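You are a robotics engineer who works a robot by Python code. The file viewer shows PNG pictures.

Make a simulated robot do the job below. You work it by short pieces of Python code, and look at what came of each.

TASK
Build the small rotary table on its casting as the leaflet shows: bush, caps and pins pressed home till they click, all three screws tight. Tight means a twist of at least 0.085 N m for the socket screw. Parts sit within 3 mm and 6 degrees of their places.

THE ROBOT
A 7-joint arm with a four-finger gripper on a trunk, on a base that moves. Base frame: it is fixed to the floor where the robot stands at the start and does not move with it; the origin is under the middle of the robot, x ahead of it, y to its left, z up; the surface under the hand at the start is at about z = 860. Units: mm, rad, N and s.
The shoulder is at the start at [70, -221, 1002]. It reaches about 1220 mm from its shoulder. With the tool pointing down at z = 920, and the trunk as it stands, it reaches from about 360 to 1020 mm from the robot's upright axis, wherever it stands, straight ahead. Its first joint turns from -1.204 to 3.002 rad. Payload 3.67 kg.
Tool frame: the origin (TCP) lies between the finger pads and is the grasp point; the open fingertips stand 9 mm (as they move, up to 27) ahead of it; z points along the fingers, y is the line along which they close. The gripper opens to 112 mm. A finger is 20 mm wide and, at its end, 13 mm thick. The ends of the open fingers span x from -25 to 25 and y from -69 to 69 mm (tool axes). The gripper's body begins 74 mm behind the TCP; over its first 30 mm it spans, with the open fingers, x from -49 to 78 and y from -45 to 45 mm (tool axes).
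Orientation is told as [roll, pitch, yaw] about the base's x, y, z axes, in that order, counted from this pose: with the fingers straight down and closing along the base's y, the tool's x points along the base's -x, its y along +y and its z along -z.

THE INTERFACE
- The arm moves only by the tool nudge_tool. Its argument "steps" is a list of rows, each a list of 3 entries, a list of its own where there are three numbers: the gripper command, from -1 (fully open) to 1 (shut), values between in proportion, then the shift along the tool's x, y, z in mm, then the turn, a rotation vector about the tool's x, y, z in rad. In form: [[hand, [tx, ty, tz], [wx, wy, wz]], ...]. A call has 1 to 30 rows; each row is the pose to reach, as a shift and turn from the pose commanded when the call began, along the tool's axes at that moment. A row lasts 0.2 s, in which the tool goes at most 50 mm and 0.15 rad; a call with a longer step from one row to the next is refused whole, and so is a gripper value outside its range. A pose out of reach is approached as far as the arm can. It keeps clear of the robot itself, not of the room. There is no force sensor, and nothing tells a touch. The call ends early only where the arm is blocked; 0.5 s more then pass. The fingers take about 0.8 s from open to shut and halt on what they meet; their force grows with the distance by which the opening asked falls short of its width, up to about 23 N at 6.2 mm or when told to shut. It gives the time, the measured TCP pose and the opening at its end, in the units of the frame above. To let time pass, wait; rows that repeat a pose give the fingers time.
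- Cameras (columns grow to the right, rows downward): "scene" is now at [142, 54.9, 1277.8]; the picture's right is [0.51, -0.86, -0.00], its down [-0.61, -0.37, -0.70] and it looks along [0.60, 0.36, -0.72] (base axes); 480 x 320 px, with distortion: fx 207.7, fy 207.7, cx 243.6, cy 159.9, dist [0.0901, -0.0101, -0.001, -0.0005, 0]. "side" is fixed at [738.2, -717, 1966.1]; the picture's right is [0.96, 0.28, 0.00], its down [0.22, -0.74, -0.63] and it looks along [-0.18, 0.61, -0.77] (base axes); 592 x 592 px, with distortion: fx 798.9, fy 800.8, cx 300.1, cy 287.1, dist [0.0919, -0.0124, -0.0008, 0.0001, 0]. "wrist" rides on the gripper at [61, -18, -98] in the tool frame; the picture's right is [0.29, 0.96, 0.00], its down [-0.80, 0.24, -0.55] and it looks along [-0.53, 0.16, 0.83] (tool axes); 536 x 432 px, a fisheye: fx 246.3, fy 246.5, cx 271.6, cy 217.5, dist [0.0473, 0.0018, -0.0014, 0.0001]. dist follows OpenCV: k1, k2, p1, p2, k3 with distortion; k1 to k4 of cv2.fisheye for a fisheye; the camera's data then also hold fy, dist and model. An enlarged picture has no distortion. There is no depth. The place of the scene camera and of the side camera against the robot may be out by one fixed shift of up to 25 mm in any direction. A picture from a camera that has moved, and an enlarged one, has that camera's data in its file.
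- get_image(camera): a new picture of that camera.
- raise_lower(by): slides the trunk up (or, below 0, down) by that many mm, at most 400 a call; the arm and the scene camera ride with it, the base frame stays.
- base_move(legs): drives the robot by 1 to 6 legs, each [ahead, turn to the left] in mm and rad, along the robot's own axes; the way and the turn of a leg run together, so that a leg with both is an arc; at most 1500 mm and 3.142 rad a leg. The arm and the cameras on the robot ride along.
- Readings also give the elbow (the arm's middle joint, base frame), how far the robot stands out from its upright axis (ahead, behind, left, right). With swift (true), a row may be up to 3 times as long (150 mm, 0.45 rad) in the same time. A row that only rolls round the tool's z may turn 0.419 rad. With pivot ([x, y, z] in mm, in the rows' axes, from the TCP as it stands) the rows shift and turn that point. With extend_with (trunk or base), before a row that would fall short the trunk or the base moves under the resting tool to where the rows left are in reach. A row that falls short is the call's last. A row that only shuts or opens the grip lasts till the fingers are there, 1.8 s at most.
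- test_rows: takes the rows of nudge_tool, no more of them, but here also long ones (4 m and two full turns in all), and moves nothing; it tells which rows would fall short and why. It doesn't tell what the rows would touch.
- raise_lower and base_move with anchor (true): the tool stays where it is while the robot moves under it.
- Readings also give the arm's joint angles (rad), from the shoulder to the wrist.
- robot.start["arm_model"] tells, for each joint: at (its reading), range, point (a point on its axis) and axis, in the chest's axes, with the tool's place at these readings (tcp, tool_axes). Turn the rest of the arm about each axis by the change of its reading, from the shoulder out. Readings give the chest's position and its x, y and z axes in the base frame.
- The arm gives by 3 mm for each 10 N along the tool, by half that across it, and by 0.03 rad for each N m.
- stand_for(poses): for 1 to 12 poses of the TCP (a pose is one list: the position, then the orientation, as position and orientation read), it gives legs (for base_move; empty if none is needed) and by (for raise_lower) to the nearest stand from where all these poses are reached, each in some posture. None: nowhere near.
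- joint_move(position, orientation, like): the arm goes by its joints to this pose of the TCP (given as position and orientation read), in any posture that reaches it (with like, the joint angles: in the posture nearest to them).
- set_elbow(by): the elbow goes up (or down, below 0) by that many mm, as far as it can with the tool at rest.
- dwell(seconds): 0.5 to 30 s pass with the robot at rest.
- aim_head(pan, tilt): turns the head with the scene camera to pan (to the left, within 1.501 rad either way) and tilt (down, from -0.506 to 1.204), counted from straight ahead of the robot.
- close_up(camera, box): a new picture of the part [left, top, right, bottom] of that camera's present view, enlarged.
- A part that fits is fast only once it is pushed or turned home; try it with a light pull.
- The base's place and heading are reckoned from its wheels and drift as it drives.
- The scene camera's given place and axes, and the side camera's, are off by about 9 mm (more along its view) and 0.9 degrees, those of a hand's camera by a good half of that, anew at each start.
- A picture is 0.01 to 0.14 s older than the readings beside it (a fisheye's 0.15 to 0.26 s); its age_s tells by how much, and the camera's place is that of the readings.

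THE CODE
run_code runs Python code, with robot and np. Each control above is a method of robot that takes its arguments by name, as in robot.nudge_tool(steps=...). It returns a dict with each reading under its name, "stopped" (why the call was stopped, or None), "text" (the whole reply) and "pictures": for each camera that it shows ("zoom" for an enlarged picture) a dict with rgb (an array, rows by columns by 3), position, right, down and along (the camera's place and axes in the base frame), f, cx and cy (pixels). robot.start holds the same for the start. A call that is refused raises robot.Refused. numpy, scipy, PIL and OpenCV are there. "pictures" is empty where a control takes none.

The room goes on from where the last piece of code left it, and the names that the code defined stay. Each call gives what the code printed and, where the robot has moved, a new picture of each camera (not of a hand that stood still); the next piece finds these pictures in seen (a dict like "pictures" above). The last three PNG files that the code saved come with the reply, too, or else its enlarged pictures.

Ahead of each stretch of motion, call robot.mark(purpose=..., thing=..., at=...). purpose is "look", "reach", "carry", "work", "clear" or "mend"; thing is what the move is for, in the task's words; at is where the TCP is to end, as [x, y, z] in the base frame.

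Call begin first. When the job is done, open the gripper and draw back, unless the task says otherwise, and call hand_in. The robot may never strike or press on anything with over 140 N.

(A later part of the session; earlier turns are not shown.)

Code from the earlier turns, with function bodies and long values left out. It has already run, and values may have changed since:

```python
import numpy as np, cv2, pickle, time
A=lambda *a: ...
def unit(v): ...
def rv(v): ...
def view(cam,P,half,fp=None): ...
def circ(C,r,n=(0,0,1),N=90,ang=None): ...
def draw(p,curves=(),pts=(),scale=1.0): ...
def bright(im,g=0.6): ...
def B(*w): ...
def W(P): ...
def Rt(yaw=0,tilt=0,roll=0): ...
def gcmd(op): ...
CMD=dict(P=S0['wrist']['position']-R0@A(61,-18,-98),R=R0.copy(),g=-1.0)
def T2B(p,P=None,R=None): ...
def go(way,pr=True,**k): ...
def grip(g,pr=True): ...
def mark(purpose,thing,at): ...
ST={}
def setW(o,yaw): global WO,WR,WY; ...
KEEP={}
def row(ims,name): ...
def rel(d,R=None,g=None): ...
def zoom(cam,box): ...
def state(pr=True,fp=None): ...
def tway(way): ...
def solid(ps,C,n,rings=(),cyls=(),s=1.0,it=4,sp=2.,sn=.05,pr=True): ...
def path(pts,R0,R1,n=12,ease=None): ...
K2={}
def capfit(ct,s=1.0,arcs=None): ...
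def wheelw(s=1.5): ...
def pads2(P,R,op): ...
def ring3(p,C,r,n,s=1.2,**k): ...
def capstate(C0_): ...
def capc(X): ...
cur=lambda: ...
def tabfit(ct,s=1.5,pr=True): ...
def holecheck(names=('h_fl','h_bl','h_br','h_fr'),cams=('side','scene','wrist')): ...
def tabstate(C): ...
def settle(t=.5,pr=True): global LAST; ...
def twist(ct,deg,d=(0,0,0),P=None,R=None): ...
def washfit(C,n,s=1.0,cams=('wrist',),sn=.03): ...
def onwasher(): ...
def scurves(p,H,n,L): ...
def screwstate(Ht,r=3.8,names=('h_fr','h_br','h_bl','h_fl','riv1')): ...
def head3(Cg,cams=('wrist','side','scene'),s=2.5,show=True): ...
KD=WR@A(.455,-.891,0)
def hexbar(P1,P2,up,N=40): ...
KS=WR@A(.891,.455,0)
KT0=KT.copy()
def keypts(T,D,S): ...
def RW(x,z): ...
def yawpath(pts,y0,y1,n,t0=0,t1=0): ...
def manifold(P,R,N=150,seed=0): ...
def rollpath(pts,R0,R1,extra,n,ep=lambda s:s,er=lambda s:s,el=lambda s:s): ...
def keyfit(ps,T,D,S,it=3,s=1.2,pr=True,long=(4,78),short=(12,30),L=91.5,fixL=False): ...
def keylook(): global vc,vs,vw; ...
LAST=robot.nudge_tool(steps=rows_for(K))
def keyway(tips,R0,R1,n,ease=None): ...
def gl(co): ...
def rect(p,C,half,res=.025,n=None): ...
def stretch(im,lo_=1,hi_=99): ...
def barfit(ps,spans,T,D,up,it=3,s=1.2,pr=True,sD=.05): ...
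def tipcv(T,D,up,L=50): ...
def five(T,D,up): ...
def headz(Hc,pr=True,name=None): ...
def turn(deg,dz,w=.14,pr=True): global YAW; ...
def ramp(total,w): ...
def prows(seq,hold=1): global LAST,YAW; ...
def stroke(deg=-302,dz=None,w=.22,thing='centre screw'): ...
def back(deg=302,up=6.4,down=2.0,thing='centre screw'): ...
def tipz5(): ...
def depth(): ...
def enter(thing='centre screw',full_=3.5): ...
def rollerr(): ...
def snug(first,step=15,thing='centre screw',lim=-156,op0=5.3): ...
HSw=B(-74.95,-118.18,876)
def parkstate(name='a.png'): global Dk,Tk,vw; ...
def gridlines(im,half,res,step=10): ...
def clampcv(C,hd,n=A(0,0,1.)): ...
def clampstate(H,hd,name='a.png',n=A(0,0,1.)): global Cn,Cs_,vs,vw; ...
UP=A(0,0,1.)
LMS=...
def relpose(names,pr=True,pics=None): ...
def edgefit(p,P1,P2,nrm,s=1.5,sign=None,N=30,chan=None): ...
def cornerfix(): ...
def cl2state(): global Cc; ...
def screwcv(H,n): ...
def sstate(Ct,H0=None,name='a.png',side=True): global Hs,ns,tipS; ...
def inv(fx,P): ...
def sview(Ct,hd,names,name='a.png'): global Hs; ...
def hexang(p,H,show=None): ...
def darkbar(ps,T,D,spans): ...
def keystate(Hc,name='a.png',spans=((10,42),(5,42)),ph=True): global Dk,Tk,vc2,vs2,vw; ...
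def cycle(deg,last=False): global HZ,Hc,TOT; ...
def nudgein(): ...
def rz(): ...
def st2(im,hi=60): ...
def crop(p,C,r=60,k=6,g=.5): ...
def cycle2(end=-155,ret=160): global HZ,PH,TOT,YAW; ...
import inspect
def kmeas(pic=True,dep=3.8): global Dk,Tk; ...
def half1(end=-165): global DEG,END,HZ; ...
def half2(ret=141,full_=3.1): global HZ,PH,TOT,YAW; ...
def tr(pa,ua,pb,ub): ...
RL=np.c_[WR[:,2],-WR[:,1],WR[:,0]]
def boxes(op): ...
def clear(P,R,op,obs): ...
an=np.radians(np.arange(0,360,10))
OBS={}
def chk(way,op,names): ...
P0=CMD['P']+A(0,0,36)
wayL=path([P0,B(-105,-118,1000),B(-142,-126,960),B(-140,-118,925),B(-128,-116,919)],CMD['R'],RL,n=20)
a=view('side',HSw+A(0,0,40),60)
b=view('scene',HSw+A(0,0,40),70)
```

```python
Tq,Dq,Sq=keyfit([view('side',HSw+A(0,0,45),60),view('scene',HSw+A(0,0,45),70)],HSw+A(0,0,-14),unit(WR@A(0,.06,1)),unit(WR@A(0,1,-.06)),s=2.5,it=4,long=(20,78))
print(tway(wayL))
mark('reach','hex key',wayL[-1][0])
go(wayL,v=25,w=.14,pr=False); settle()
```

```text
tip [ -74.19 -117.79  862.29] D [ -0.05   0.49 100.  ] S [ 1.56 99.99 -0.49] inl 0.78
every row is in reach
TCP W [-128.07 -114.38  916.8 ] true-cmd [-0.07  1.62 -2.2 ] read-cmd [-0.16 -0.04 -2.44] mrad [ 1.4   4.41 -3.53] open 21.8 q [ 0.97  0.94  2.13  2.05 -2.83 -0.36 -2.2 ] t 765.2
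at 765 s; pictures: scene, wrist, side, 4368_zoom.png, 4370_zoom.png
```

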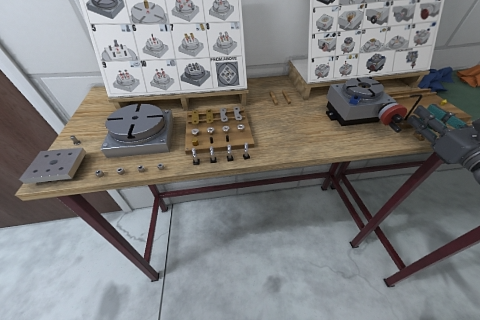

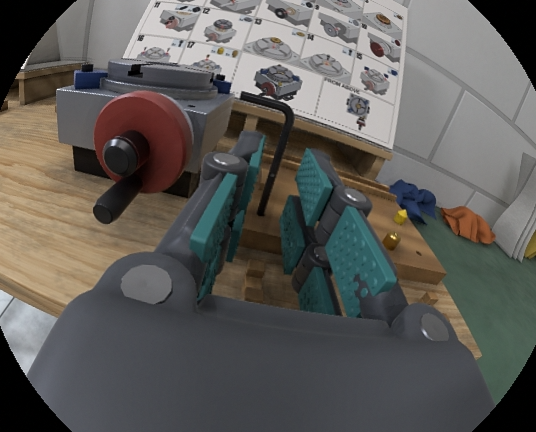

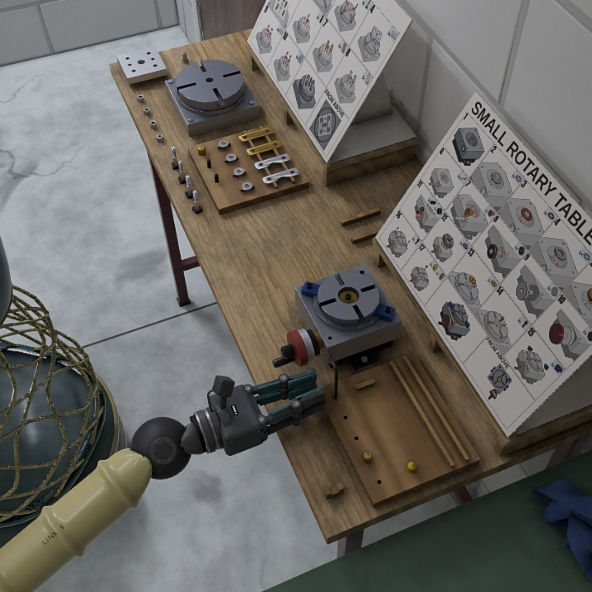

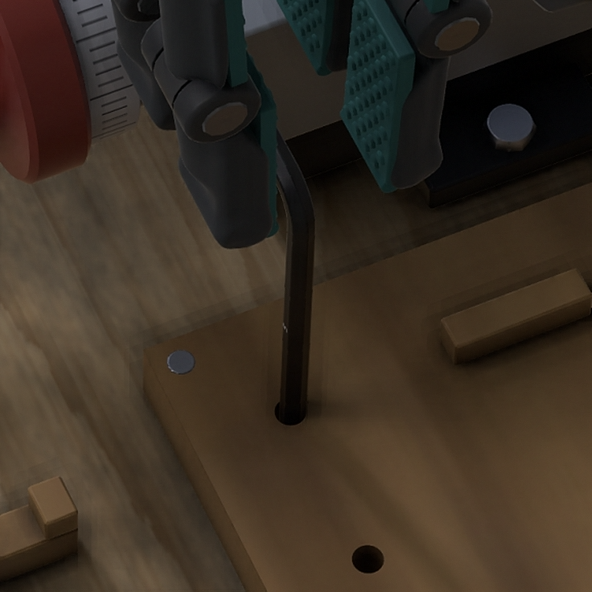

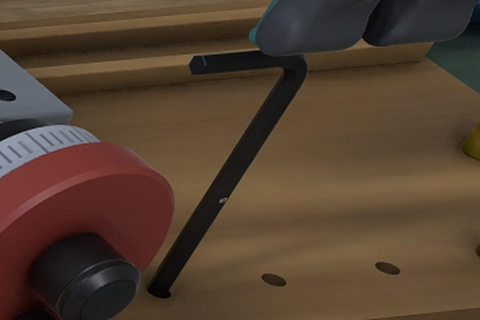

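```python
Pg=B(-93.3,-118.3,919.3)
mark('reach','hex key',Pg)
go([(B(-108,-118.3,919.3),RL),(Pg,RL)],v=9,pr=False); settle()
a=view('side',HSw+A(0,0,45),50); b=view('scene',HSw+A(0,0,45),55); c=view('wrist',HSw+A(0,0,55),35)
Tq,Dq,Sq=keyfit([a,b],Tq,Dq,Sq,s=1.0,it=3,long=(16,78))
print(ST['R'].T@(Tq+Dq*55-ST['P']))
row([bright(a['rgb'],.7),bright(b['rgb'],.8),bright(c['rgb'],.8)],'a.png')
```

```text
TCP W [ -94.21 -117.2   916.1 ] true-cmd [-0.91  1.1  -3.2 ] read-cmd [-1.13 -0.01 -2.14] mrad [ 1.32  5.43 -3.49] open 21.8 q [ 0.98  0.87  2.14  1.98 -2.78 -0.36 -2.28] t 767.1
tip [ -74.45 -117.48  862.26] D [  0.3    0.05 100.  ] S [  0.73 100.    -0.06] inl 0.73
[ 1.27  0.18 19.92]
at 767 s; pictures: scene, wrist, side, a.png
```

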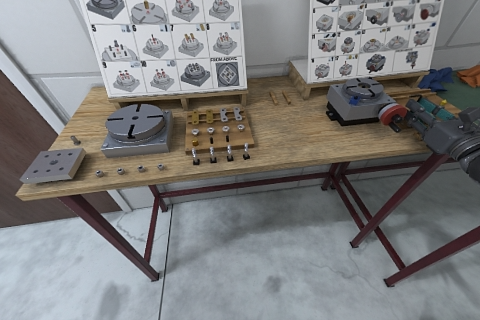

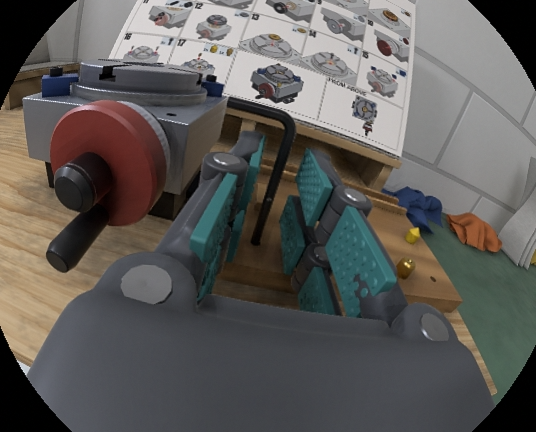

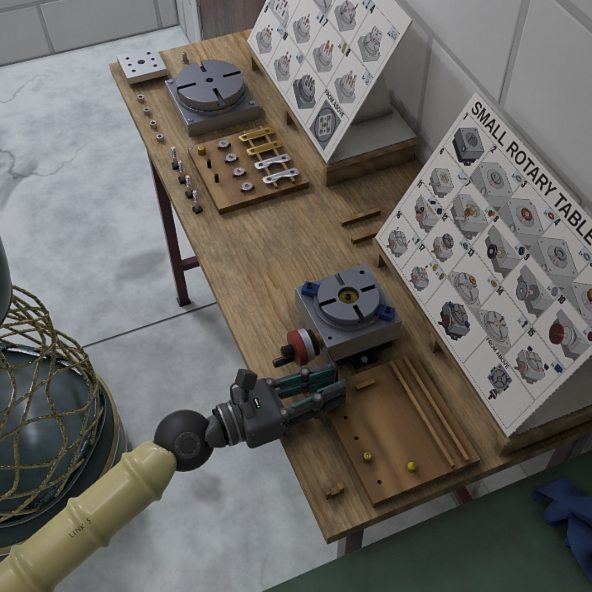

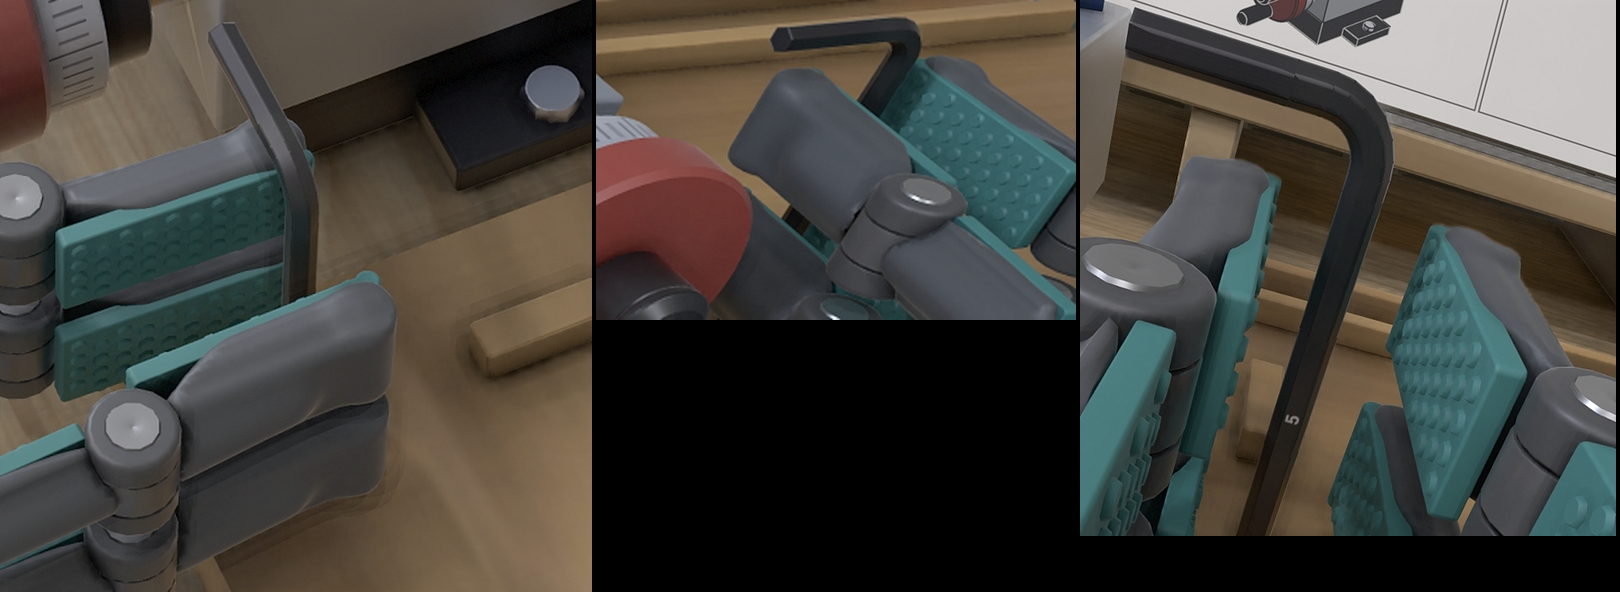

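```python
mark('reach','hex key',CMD['P']+WR@A(1.2,0,0))
go([rel([1.2,0,0],None,gcmd(11))],v=1,pr=False); grip(1,pr=False); print(LAST['opening'])
mark('carry','hex key',CMD['P']+A(0,0,26))
go([rel([0,0,26])],v=5,pr=False); settle()
a=view('side',HSw+A(0,0,60),60); b=view('scene',HSw+A(0,0,60),65); c=view('wrist',HSw+A(0,0,75),40)
Tq,Dq,Sq=keyfit([a,b,c],Tq+A(0,0,26),Dq,Sq,s=1.5,it=4,long=(3,78))
kT=ST['R'].T@(Tq-ST['P']); kD=ST['R'].T@Dq; kS=ST['R'].T@Sq; print(kT,kD,kS)
cv=keypts(Tq,Dq,Sq)
row([draw(dict(a,rgb=bright(a['rgb'],.7)),cv),draw(b,cv),draw(c,cv)],'a.png')
```

```text
6.0
TCP W [ -92.54 -118.03  942.97] true-cmd [-0.44  0.27 -2.33] read-cmd [-0.63  0.78 -3.64] mrad [ 1.8   5.66 -4.48] open 6.0 q [ 1.04  0.87  2.12  1.99 -2.74 -0.38 -2.27] t 771.2
tip [ -74.12 -118.65  888.15] D [ -0.79   0.35 100.  ] S [ 1.73 99.98 -0.33] inl 0.54
[-54.71   0.63  18.73] [ 1.   -0.01 -0.01] [-0.01 -1.    0.01]
at 771 s; pictures: scene, wrist, side, a.png
```

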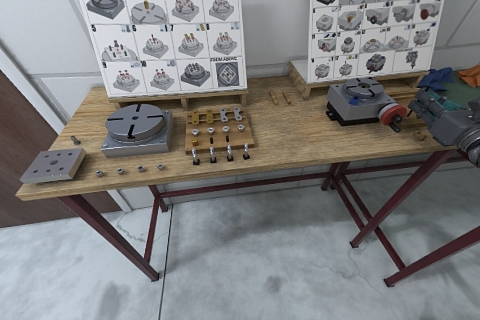

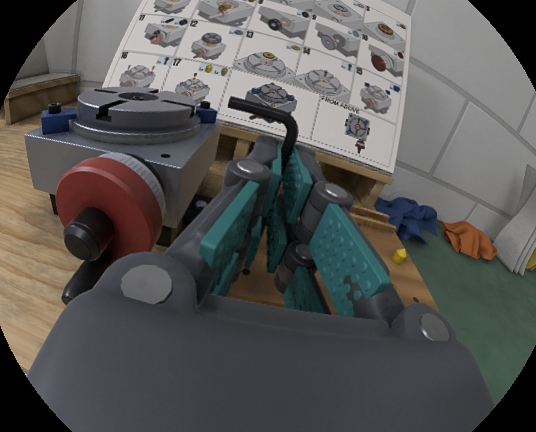

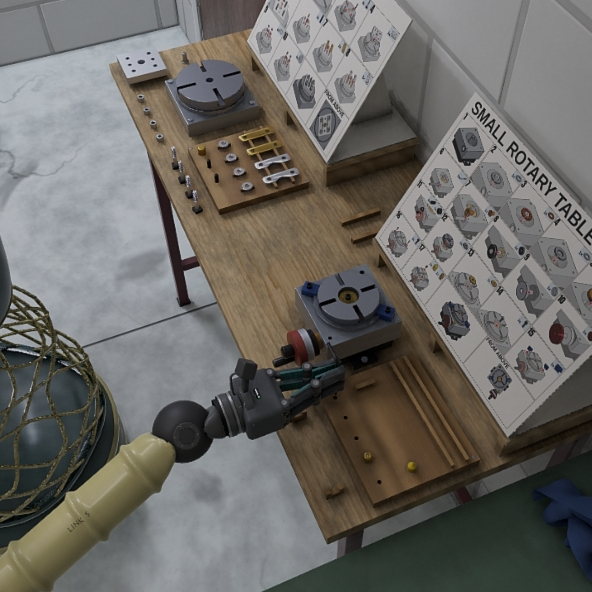

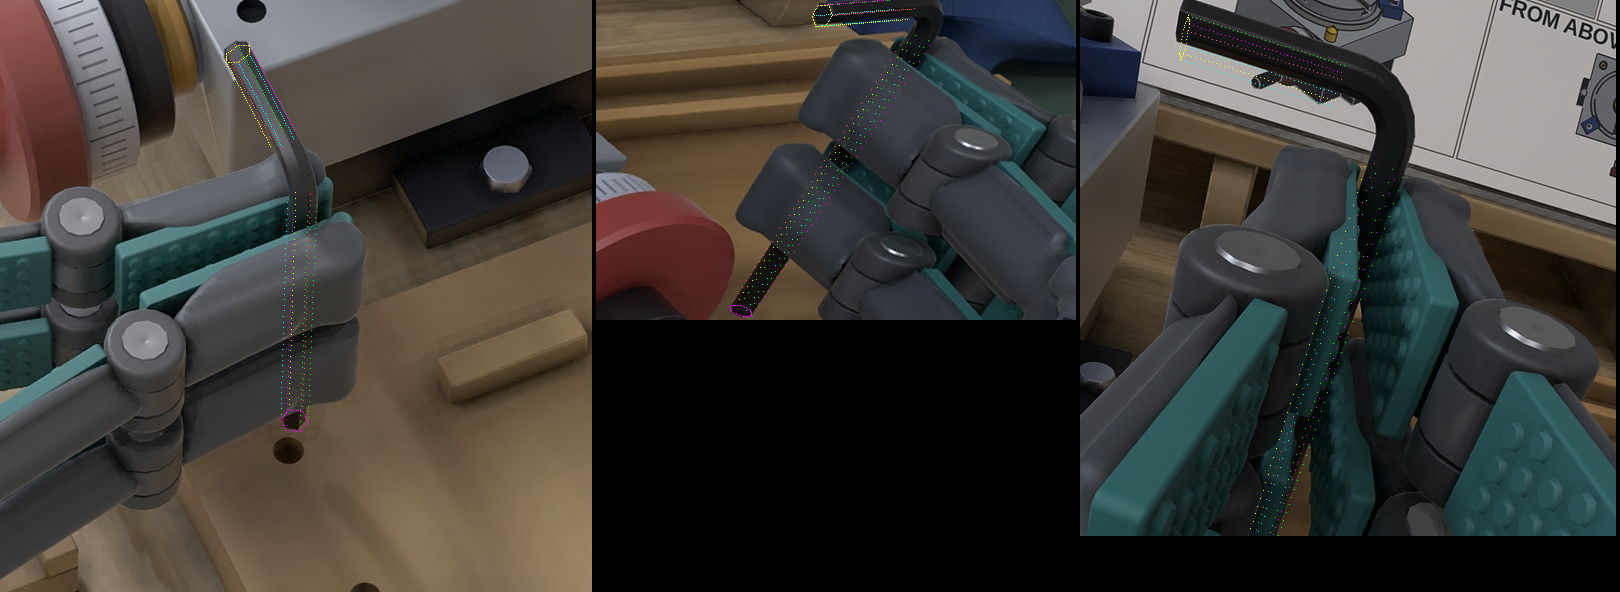

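```python
print(W(KT0) if KT0[0]>200 else KT0, KD@WR, KS@WR)
kT=A(-54.7,.3,18.7); kD=A(1.,0,0); kS=A(0,-1.,0)
KP=A([kT+kD*s for s in np.linspace(0,91.5,24)]+[kT+kD*91.5+kS*s for s in np.linspace(0,35,10)])
def chkk(way,names):
    for n in names:
        d=[np.linalg.norm((w[0]+KP@w[1].T)[:,None]-OBS[n][None],axis=2).min()-2.9 for w in way]; print('key',n,np.round(min(d),1),'at',int(np.argmin(d)),end=' | ')
    print()
RD=Rt(117)
Pf=B(-130.5,27,890.5)
pts=[CMD['P'],B(-100,-116,985),B(-125,-85,1015),B(-145,-20,1012),B(-142,35,985),B(-137,46,930),B(-134,40,903)]
wayD=path(pts,CMD['R'],RD,n=30,ease=lambda s:min(1,s/.72))
chk(wayD+[(Pf,RD)],6,['wheel','cast','bench']); chkk(wayD+[(Pf,RD)],['wheel','cast','bench'])
chk([(Pf,RD),(Pf+A(0,0,30),RD)],16,['wheel','cast'])
print(tway(wayD[1::2]+[(Pf,RD)]))
print(W(Pf+RD@kT),(RD@kD)@WR,(RD@kS)@WR)
```

```text
[-155.02   45.51  862.5 ] [ 0.45 -0.89  0.  ] [0.89 0.46 0.  ]
wheel 11.5 at 30 | cast 20.6 at 30 | bench 3.5 at 30 | 
key wheel 15.2 at 25 | key cast 23.6 at 24 | key bench 8.9 at 30 | 
wheel 11.5 at 0 | cast 20.6 at 0 | 
every row is in reach
[-155.6   75.6  871.8] [ 0.45 -0.89  0.  ] [0.89 0.45 0.  ]
at 771 s; pictures: scene, wrist, side
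```

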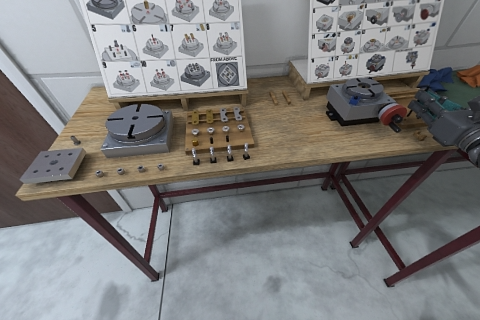

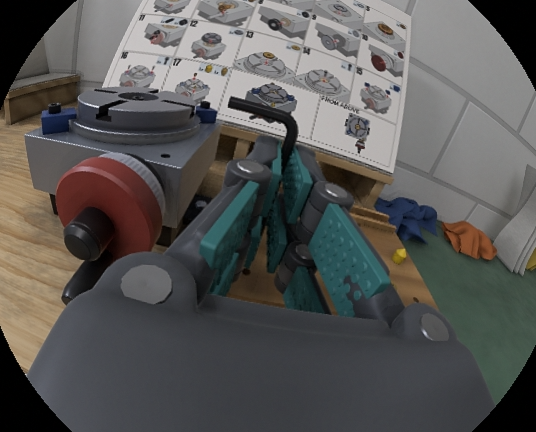

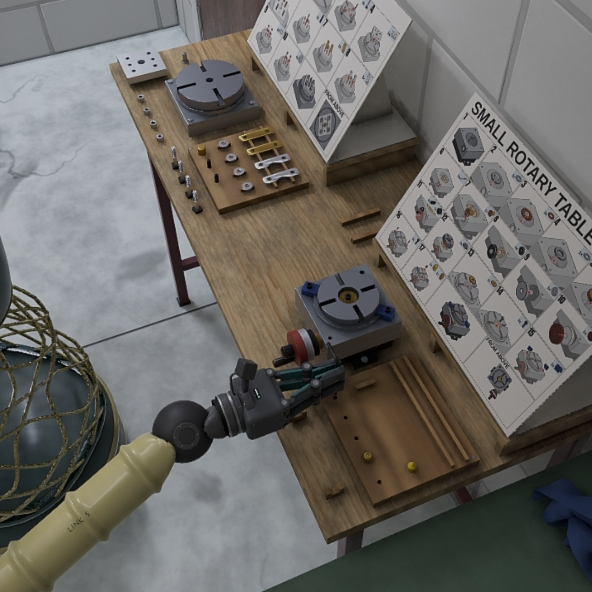

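```python
mark('carry','hex key',Pf)
go(wayD+[(B(-131.5,31,896),RD)],v=28,w=.13,pr=False); settle()
Tq=T2B(kT,ST['P'],ST['R']); Dq=ST['R']@kD; Sq=ST['R']@kS
a=view('side',Tq+Dq*55+A(0,0,10),75); b=view('scene',Tq+Dq*55+A(0,0,10),80); c=view('wrist',Tq+Dq*80,45)
cv=keypts(Tq,Dq,Sq); print(W(Tq))
row([draw(dict(a,rgb=bright(a['rgb'],.7)),cv),draw(b,cv,scale=1.5),draw(c,cv)],'a.png')
```

```text
TCP W [-132.09   32.5   894.08] true-cmd [-0.59  1.5  -1.92] read-cmd [-0.06 -0.86 -2.04] mrad [ 4.    3.16 -2.84] open 6.0 q [ 1.74  0.5   1.57  1.75 -1.41 -1.62 -1.48] t 776.3
[-157.11   81.25  875.66]
at 776 s; pictures: scene, wrist, side, a.png
```

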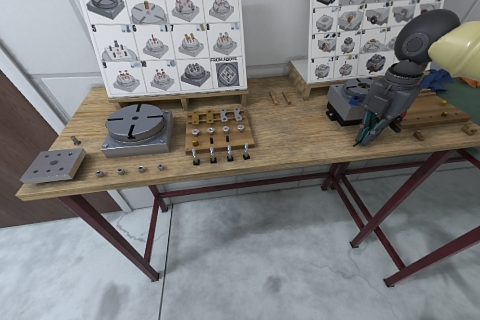

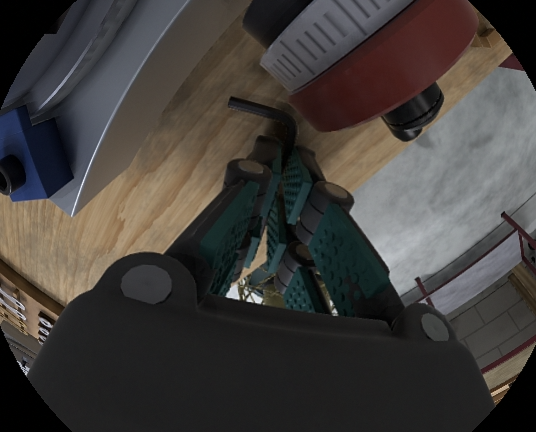

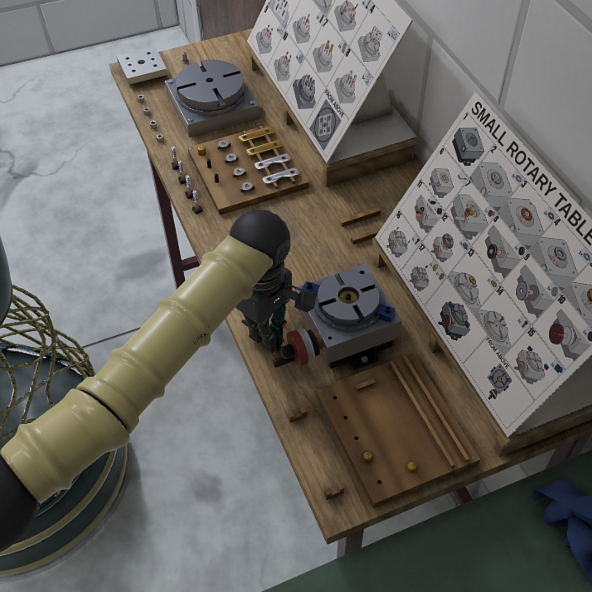

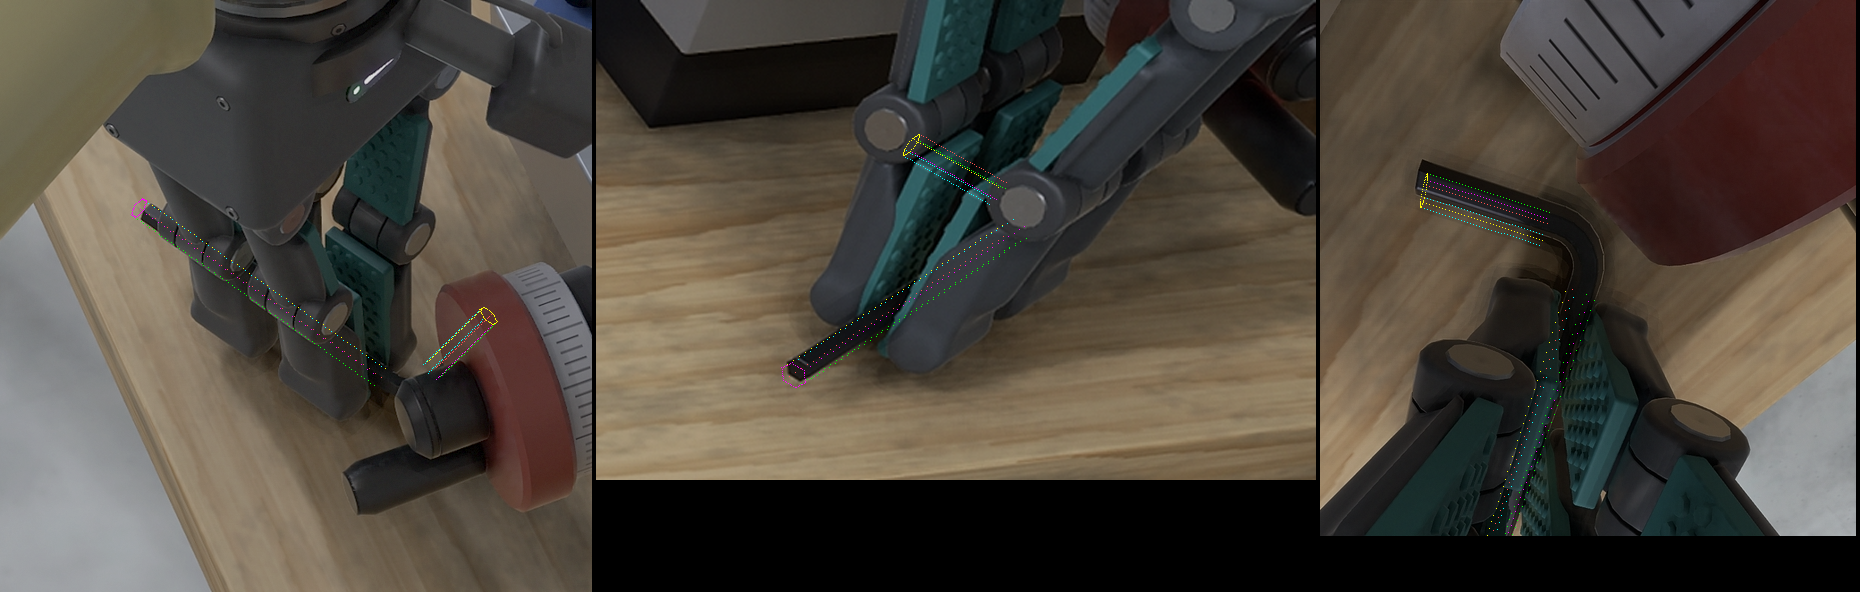

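```python
Pf=B(-130.3,27,889.8)
mark('carry','hex key',Pf)
go([(Pf,RD)],v=2.5,pr=False); state()
mark('clear','hex key',B(-138,40,1005))
grip(gcmd(14),pr=False)
go([rel([0,0,14]),(B(-135,36,950),RD),(B(-138,38,1005),RD)],v=22,pr=False); state()
T0=B(-155,75.5,862.5)
a=view('side',T0+KD*50,65); b=view('scene',T0+KD*50,70); c=view('wrist',T0+KD*50,65)
Tq,Dq,Sq=keyfit([a,b,c],T0,KD,KS,s=3,it=5,long=(3,70))
cv=keypts(Tq,Dq,Sq)
row([draw(dict(a,rgb=bright(a['rgb'],.7)),cv),draw(b,cv,scale=1.5),draw(c,cv)],'a.png')
```

```text
TCP W [-129.89   28.41  887.28] true-cmd [ 0.41  1.41 -2.52] read-cmd [-0.5   0.3  -3.34] mrad [ 3.5   3.52 -3.03] open 6.0 q [ 1.74  0.51  1.56  1.75 -1.41 -1.61 -1.49] t 777.4
TCP W [-137.89   39.35 1003.46] true-cmd [ 0.11  1.35 -1.54] read-cmd [ 1.29  0.19 -2.84] mrad [ 3.92  4.97 -2.56] open 14.0 q [ 1.85  0.48  1.63  1.7  -1.29 -1.73 -1.49] t 780.2
tip [-153.2    75.92  861.51] D [ 43.84 -89.92  -1.13] S [89.05 43.24 14.5 ] inl 0.64
at 780 s; pictures: scene, wrist, side, a.png
```

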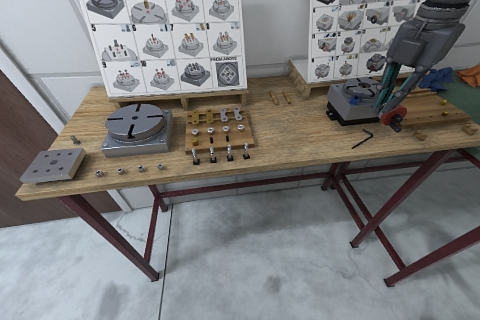

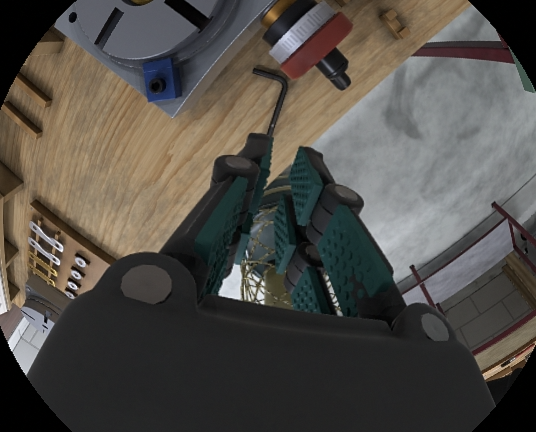

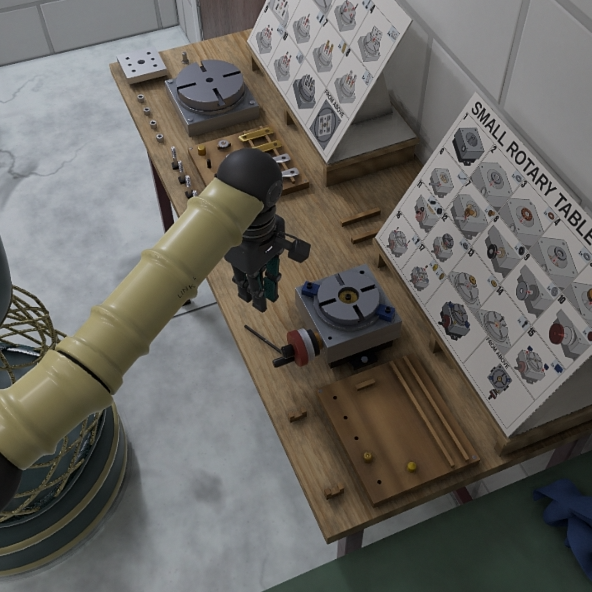

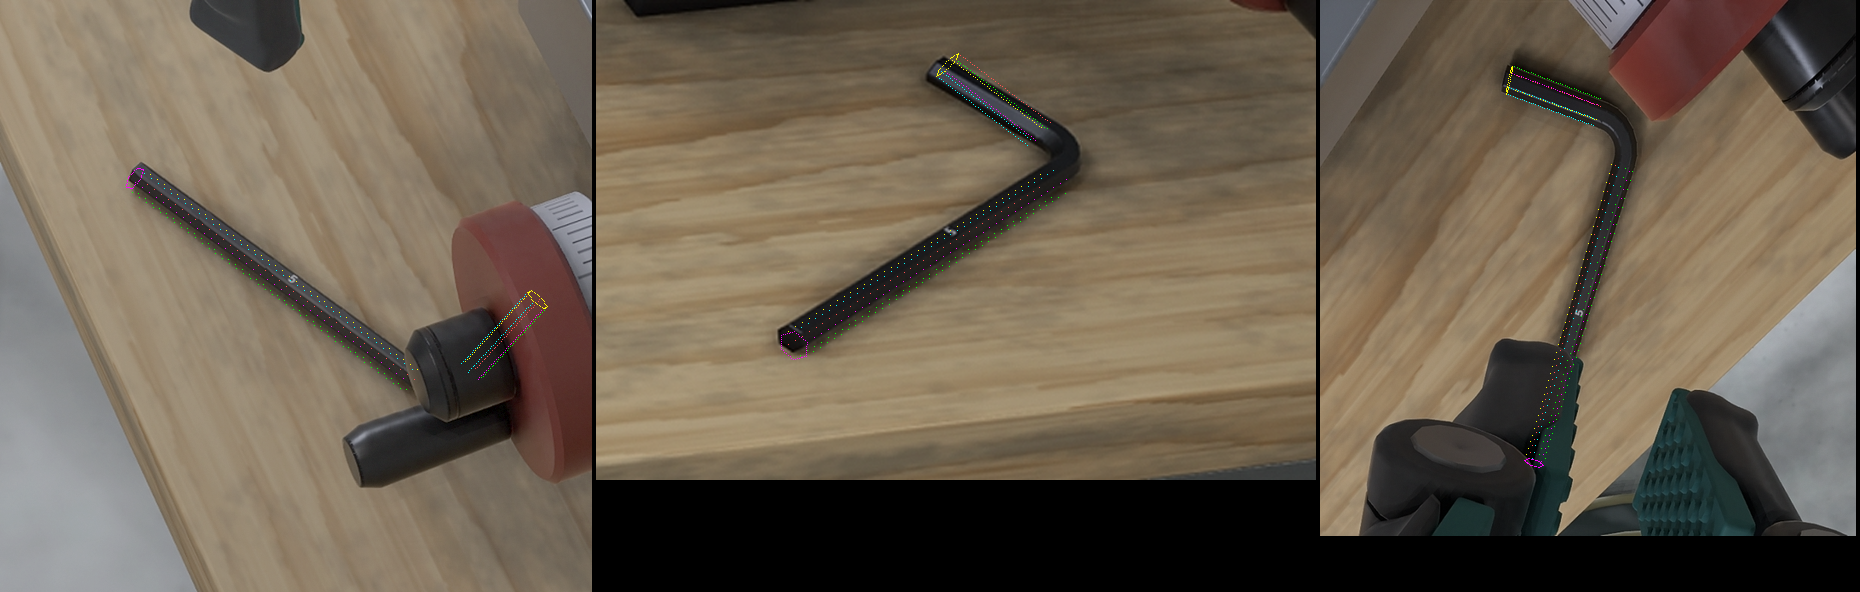

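```python
a=zoom('side',[425,285,495,355]); b=zoom('side',[470,345,540,415]); c=zoom('side',[380,222,450,292])
row([a['rgb'],b['rgb'],c['rgb']],'a.png')
Pp=B(-22.5,-270,884); Po=B(-75,-232,882)
ims=[]
for P in (Pp,Po):
    for cam,h in (('side',14),('scene',20)):
        p=view(cam,P,h); im=bright(p['rgb'],.7); ims.append(cv2.resize(im,None,fx=480/im.shape[1],fy=480/im.shape[1]))
row(ims,'b.png')
print(KEEP.keys(),K2.keys(),LMS.keys())
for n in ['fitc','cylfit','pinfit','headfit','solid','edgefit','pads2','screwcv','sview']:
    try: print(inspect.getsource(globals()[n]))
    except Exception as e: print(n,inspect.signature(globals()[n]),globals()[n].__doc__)
```

```text
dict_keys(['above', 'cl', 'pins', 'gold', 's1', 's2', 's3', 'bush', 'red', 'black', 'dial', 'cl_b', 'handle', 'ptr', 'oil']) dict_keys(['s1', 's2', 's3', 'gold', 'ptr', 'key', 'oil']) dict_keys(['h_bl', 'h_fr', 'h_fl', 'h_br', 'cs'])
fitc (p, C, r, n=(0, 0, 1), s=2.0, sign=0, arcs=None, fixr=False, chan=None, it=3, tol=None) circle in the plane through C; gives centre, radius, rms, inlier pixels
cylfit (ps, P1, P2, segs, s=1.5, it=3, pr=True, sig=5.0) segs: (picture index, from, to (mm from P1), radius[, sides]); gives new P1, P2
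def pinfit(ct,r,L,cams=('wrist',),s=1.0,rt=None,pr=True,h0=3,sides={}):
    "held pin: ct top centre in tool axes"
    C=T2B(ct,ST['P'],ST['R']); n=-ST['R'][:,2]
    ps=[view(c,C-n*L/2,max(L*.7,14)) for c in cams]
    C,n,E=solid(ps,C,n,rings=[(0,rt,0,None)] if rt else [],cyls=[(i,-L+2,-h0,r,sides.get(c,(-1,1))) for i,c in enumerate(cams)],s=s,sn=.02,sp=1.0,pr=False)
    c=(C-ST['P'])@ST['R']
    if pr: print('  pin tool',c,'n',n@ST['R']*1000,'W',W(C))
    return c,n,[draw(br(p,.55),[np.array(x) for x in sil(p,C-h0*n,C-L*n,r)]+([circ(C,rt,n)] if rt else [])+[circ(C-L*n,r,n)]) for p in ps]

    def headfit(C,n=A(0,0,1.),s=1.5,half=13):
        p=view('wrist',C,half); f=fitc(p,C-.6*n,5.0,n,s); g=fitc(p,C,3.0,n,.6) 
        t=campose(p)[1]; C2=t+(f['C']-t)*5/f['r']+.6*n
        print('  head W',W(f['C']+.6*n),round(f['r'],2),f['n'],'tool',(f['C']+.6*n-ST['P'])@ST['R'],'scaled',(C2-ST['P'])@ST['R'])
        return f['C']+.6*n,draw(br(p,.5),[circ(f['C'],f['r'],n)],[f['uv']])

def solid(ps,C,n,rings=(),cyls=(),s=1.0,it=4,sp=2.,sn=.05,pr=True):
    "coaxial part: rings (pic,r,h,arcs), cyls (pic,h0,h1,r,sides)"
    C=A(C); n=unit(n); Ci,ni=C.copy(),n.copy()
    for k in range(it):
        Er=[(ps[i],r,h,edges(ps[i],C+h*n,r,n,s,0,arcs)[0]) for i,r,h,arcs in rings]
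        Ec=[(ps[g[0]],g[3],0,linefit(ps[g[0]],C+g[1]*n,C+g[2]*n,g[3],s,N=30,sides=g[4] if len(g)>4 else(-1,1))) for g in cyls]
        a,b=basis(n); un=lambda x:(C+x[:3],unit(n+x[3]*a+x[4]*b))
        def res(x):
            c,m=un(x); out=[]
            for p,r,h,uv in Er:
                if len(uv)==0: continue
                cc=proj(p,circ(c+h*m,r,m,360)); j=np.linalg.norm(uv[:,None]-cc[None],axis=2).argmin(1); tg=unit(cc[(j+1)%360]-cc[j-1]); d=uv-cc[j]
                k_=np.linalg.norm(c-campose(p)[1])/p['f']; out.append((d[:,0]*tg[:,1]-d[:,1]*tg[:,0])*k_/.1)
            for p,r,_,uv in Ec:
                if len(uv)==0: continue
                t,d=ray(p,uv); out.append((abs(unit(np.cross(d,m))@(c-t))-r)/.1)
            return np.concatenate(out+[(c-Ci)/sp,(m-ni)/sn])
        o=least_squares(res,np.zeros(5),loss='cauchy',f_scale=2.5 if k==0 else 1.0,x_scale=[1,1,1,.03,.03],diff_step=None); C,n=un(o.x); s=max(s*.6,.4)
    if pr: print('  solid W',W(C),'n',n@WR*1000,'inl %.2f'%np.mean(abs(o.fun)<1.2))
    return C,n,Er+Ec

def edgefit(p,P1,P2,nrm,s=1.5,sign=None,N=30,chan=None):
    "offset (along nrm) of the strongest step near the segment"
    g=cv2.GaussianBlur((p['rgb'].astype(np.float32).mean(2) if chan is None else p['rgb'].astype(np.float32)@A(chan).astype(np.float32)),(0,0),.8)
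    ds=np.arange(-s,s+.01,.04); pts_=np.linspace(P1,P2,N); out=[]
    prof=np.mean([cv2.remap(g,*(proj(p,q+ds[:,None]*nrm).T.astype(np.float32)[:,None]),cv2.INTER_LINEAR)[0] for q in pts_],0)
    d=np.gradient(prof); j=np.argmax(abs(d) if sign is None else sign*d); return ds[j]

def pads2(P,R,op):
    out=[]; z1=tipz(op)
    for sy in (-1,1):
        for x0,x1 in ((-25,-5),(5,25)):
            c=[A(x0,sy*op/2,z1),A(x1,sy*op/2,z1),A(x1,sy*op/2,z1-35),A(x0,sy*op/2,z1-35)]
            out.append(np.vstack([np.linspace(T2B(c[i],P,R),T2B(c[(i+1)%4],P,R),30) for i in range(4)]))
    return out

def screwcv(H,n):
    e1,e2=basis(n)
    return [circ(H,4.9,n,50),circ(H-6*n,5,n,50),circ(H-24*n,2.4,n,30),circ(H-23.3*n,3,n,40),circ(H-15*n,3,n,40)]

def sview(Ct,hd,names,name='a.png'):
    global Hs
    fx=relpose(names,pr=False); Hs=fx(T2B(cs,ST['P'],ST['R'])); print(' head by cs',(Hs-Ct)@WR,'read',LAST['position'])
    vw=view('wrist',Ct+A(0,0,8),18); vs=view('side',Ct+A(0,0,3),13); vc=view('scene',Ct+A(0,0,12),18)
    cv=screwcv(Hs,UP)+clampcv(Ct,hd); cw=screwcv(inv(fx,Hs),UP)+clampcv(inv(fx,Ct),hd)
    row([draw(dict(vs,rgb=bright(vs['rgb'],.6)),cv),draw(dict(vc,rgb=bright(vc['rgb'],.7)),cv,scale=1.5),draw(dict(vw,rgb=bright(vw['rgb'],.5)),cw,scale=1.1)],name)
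at 780 s; pictures: a.png, b.png
```

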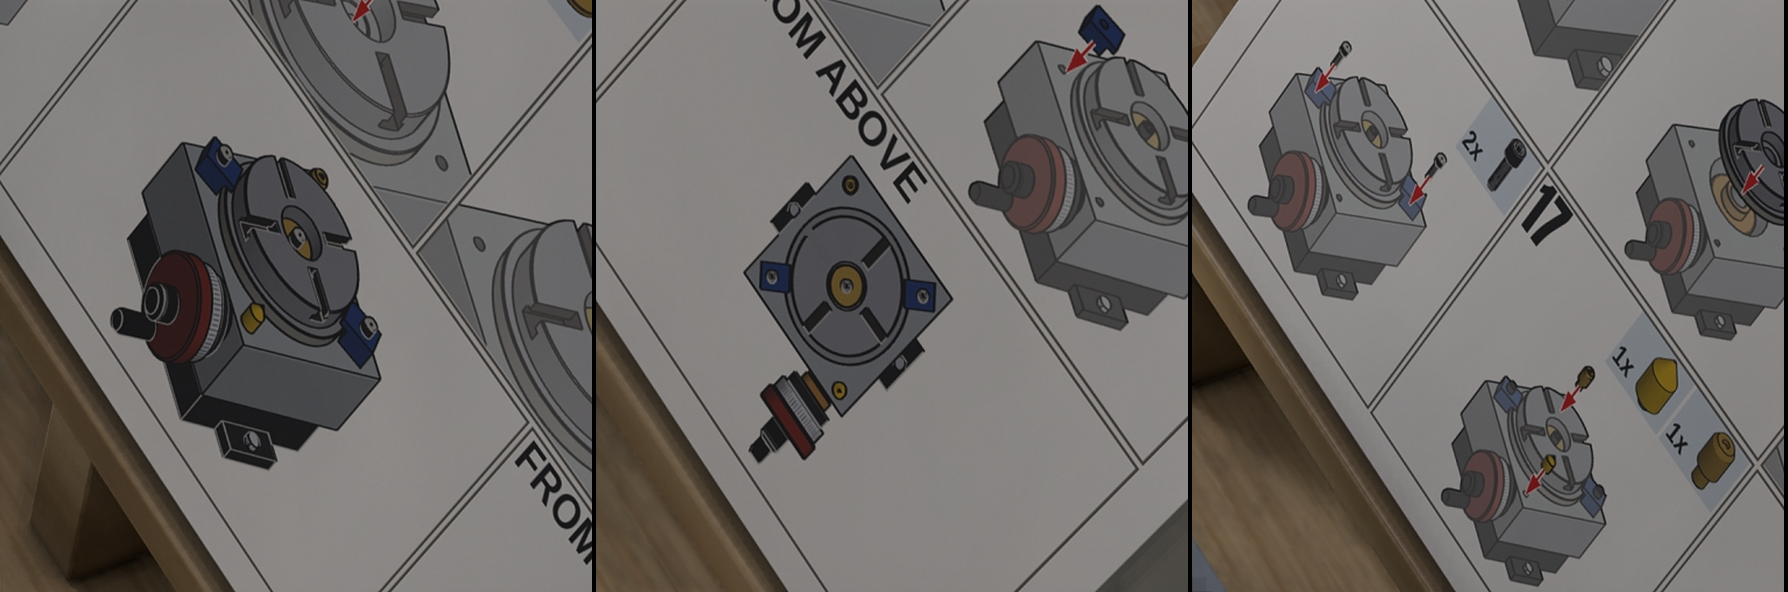

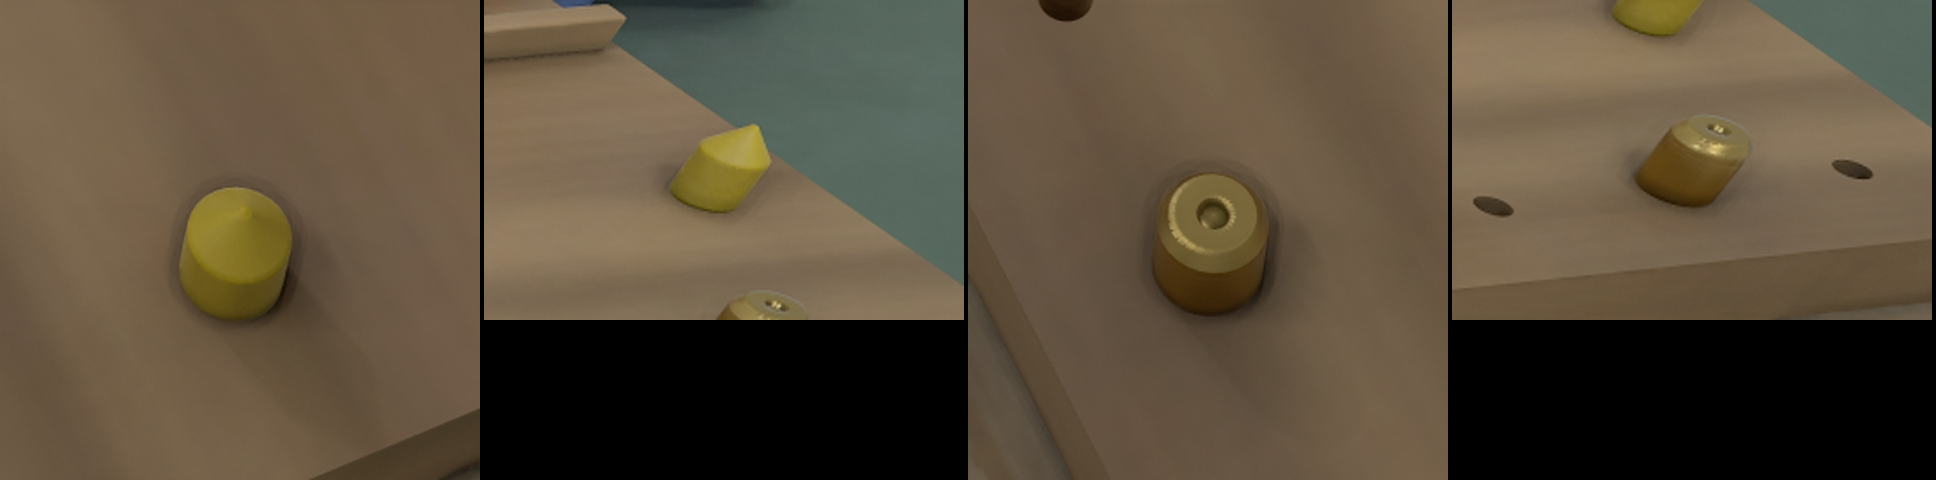

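```python
state()
res_={}
for nm,C,r,hh in (('ptr',B(-22.5,-270,876),6.0,9),('oil',B(-75,-232,876),6.5,9)):
    ps=[view('side',C+A(0,0,7),14),view('scene',C+A(0,0,7),20)]
    C2,n2,E=solid(ps,C,UP,cyls=[(0,1.5,hh,r),(1,1.5,hh,r)],s=2.0,sn=.003)
    C2=C2-n2*((C2-C)@UP); res_[nm]=(C2,ps)
    print(nm,W(C2))
ims=[]
C,ps=res_['ptr']; cv=[circ(C,6,UP,60),circ(C+10*UP,6,UP,60),circ(C+16*UP,.6,UP,10)]
ims+=[draw(dict(p,rgb=bright(p['rgb'],.7)),cv,scale=480/p['rgb'].shape[1]) for p in ps]
C,ps=res_['oil']; cv=[circ(C,6.5,UP,60),circ(C+10.5*UP,6.5,UP,60),circ(C+12.5*UP,5,UP,60)]
ims+=[draw(dict(p,rgb=bright(p['rgb'],.7)),cv,scale=480/p['rgb'].shape[1]) for p in ps]
row(ims,'a.png')
ax=WR[:,0]
cv=[circ(B(x,-37,921),r,ax,90) for x,r in((-65,16),(-71,16),(-73,20),(-83,20),(-85,26),(-97,26),(-97,33))]+[circ(LMS['h_fr'][0],3.1,UP,40),circ(B(0,0,943.5),55,UP,200)]
a=view('side',B(-75,-45,932),36); b=view('scene',B(-75,-45,932),40)
row([draw(dict(a,rgb=bright(a['rgb'],.6)),cv,scale=1.4),draw(dict(b,rgb=bright(b['rgb'],.7)),cv,scale=2)],'b.png')
print({k:(W(v[0]),v[1]) for k,v in LMS.items()})
```

```text
TCP W [-137.89   39.35 1003.46] true-cmd [ 0.11  1.35 -1.54] read-cmd [ 1.29  0.19 -2.84] mrad [ 3.92  4.97 -2.56] open 14.0 q [ 1.85  0.48  1.63  1.7  -1.29 -1.73 -1.49] t 780.2
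  solid W [ -23.   -270.32  875.99] n [-12.22 -16.15 999.8 ] inl 0.97
ptr [ -23.   -270.32  876.  ]
  solid W [ -75.02 -232.4   876.  ] n [   0.26   -0.08 1000.  ] inl 0.90
oil [ -75.02 -232.4   876.  ]
{'h_bl': (array([ 50.04,  50.  , 935.98]), 4.1), 'h_fr': (array([-54.  , -50.06, 935.96]), 3.1), 'h_fl': (array([-47.01,  46.98, 936.02]), 3.0), 'h_br': (array([ 47.  , -47.03, 936.  ]), 3.0), 'cs': (array([  0. ,  -0.1, 956.4]), 4.95)}
at 780 s; pictures: a.png, b.png
```

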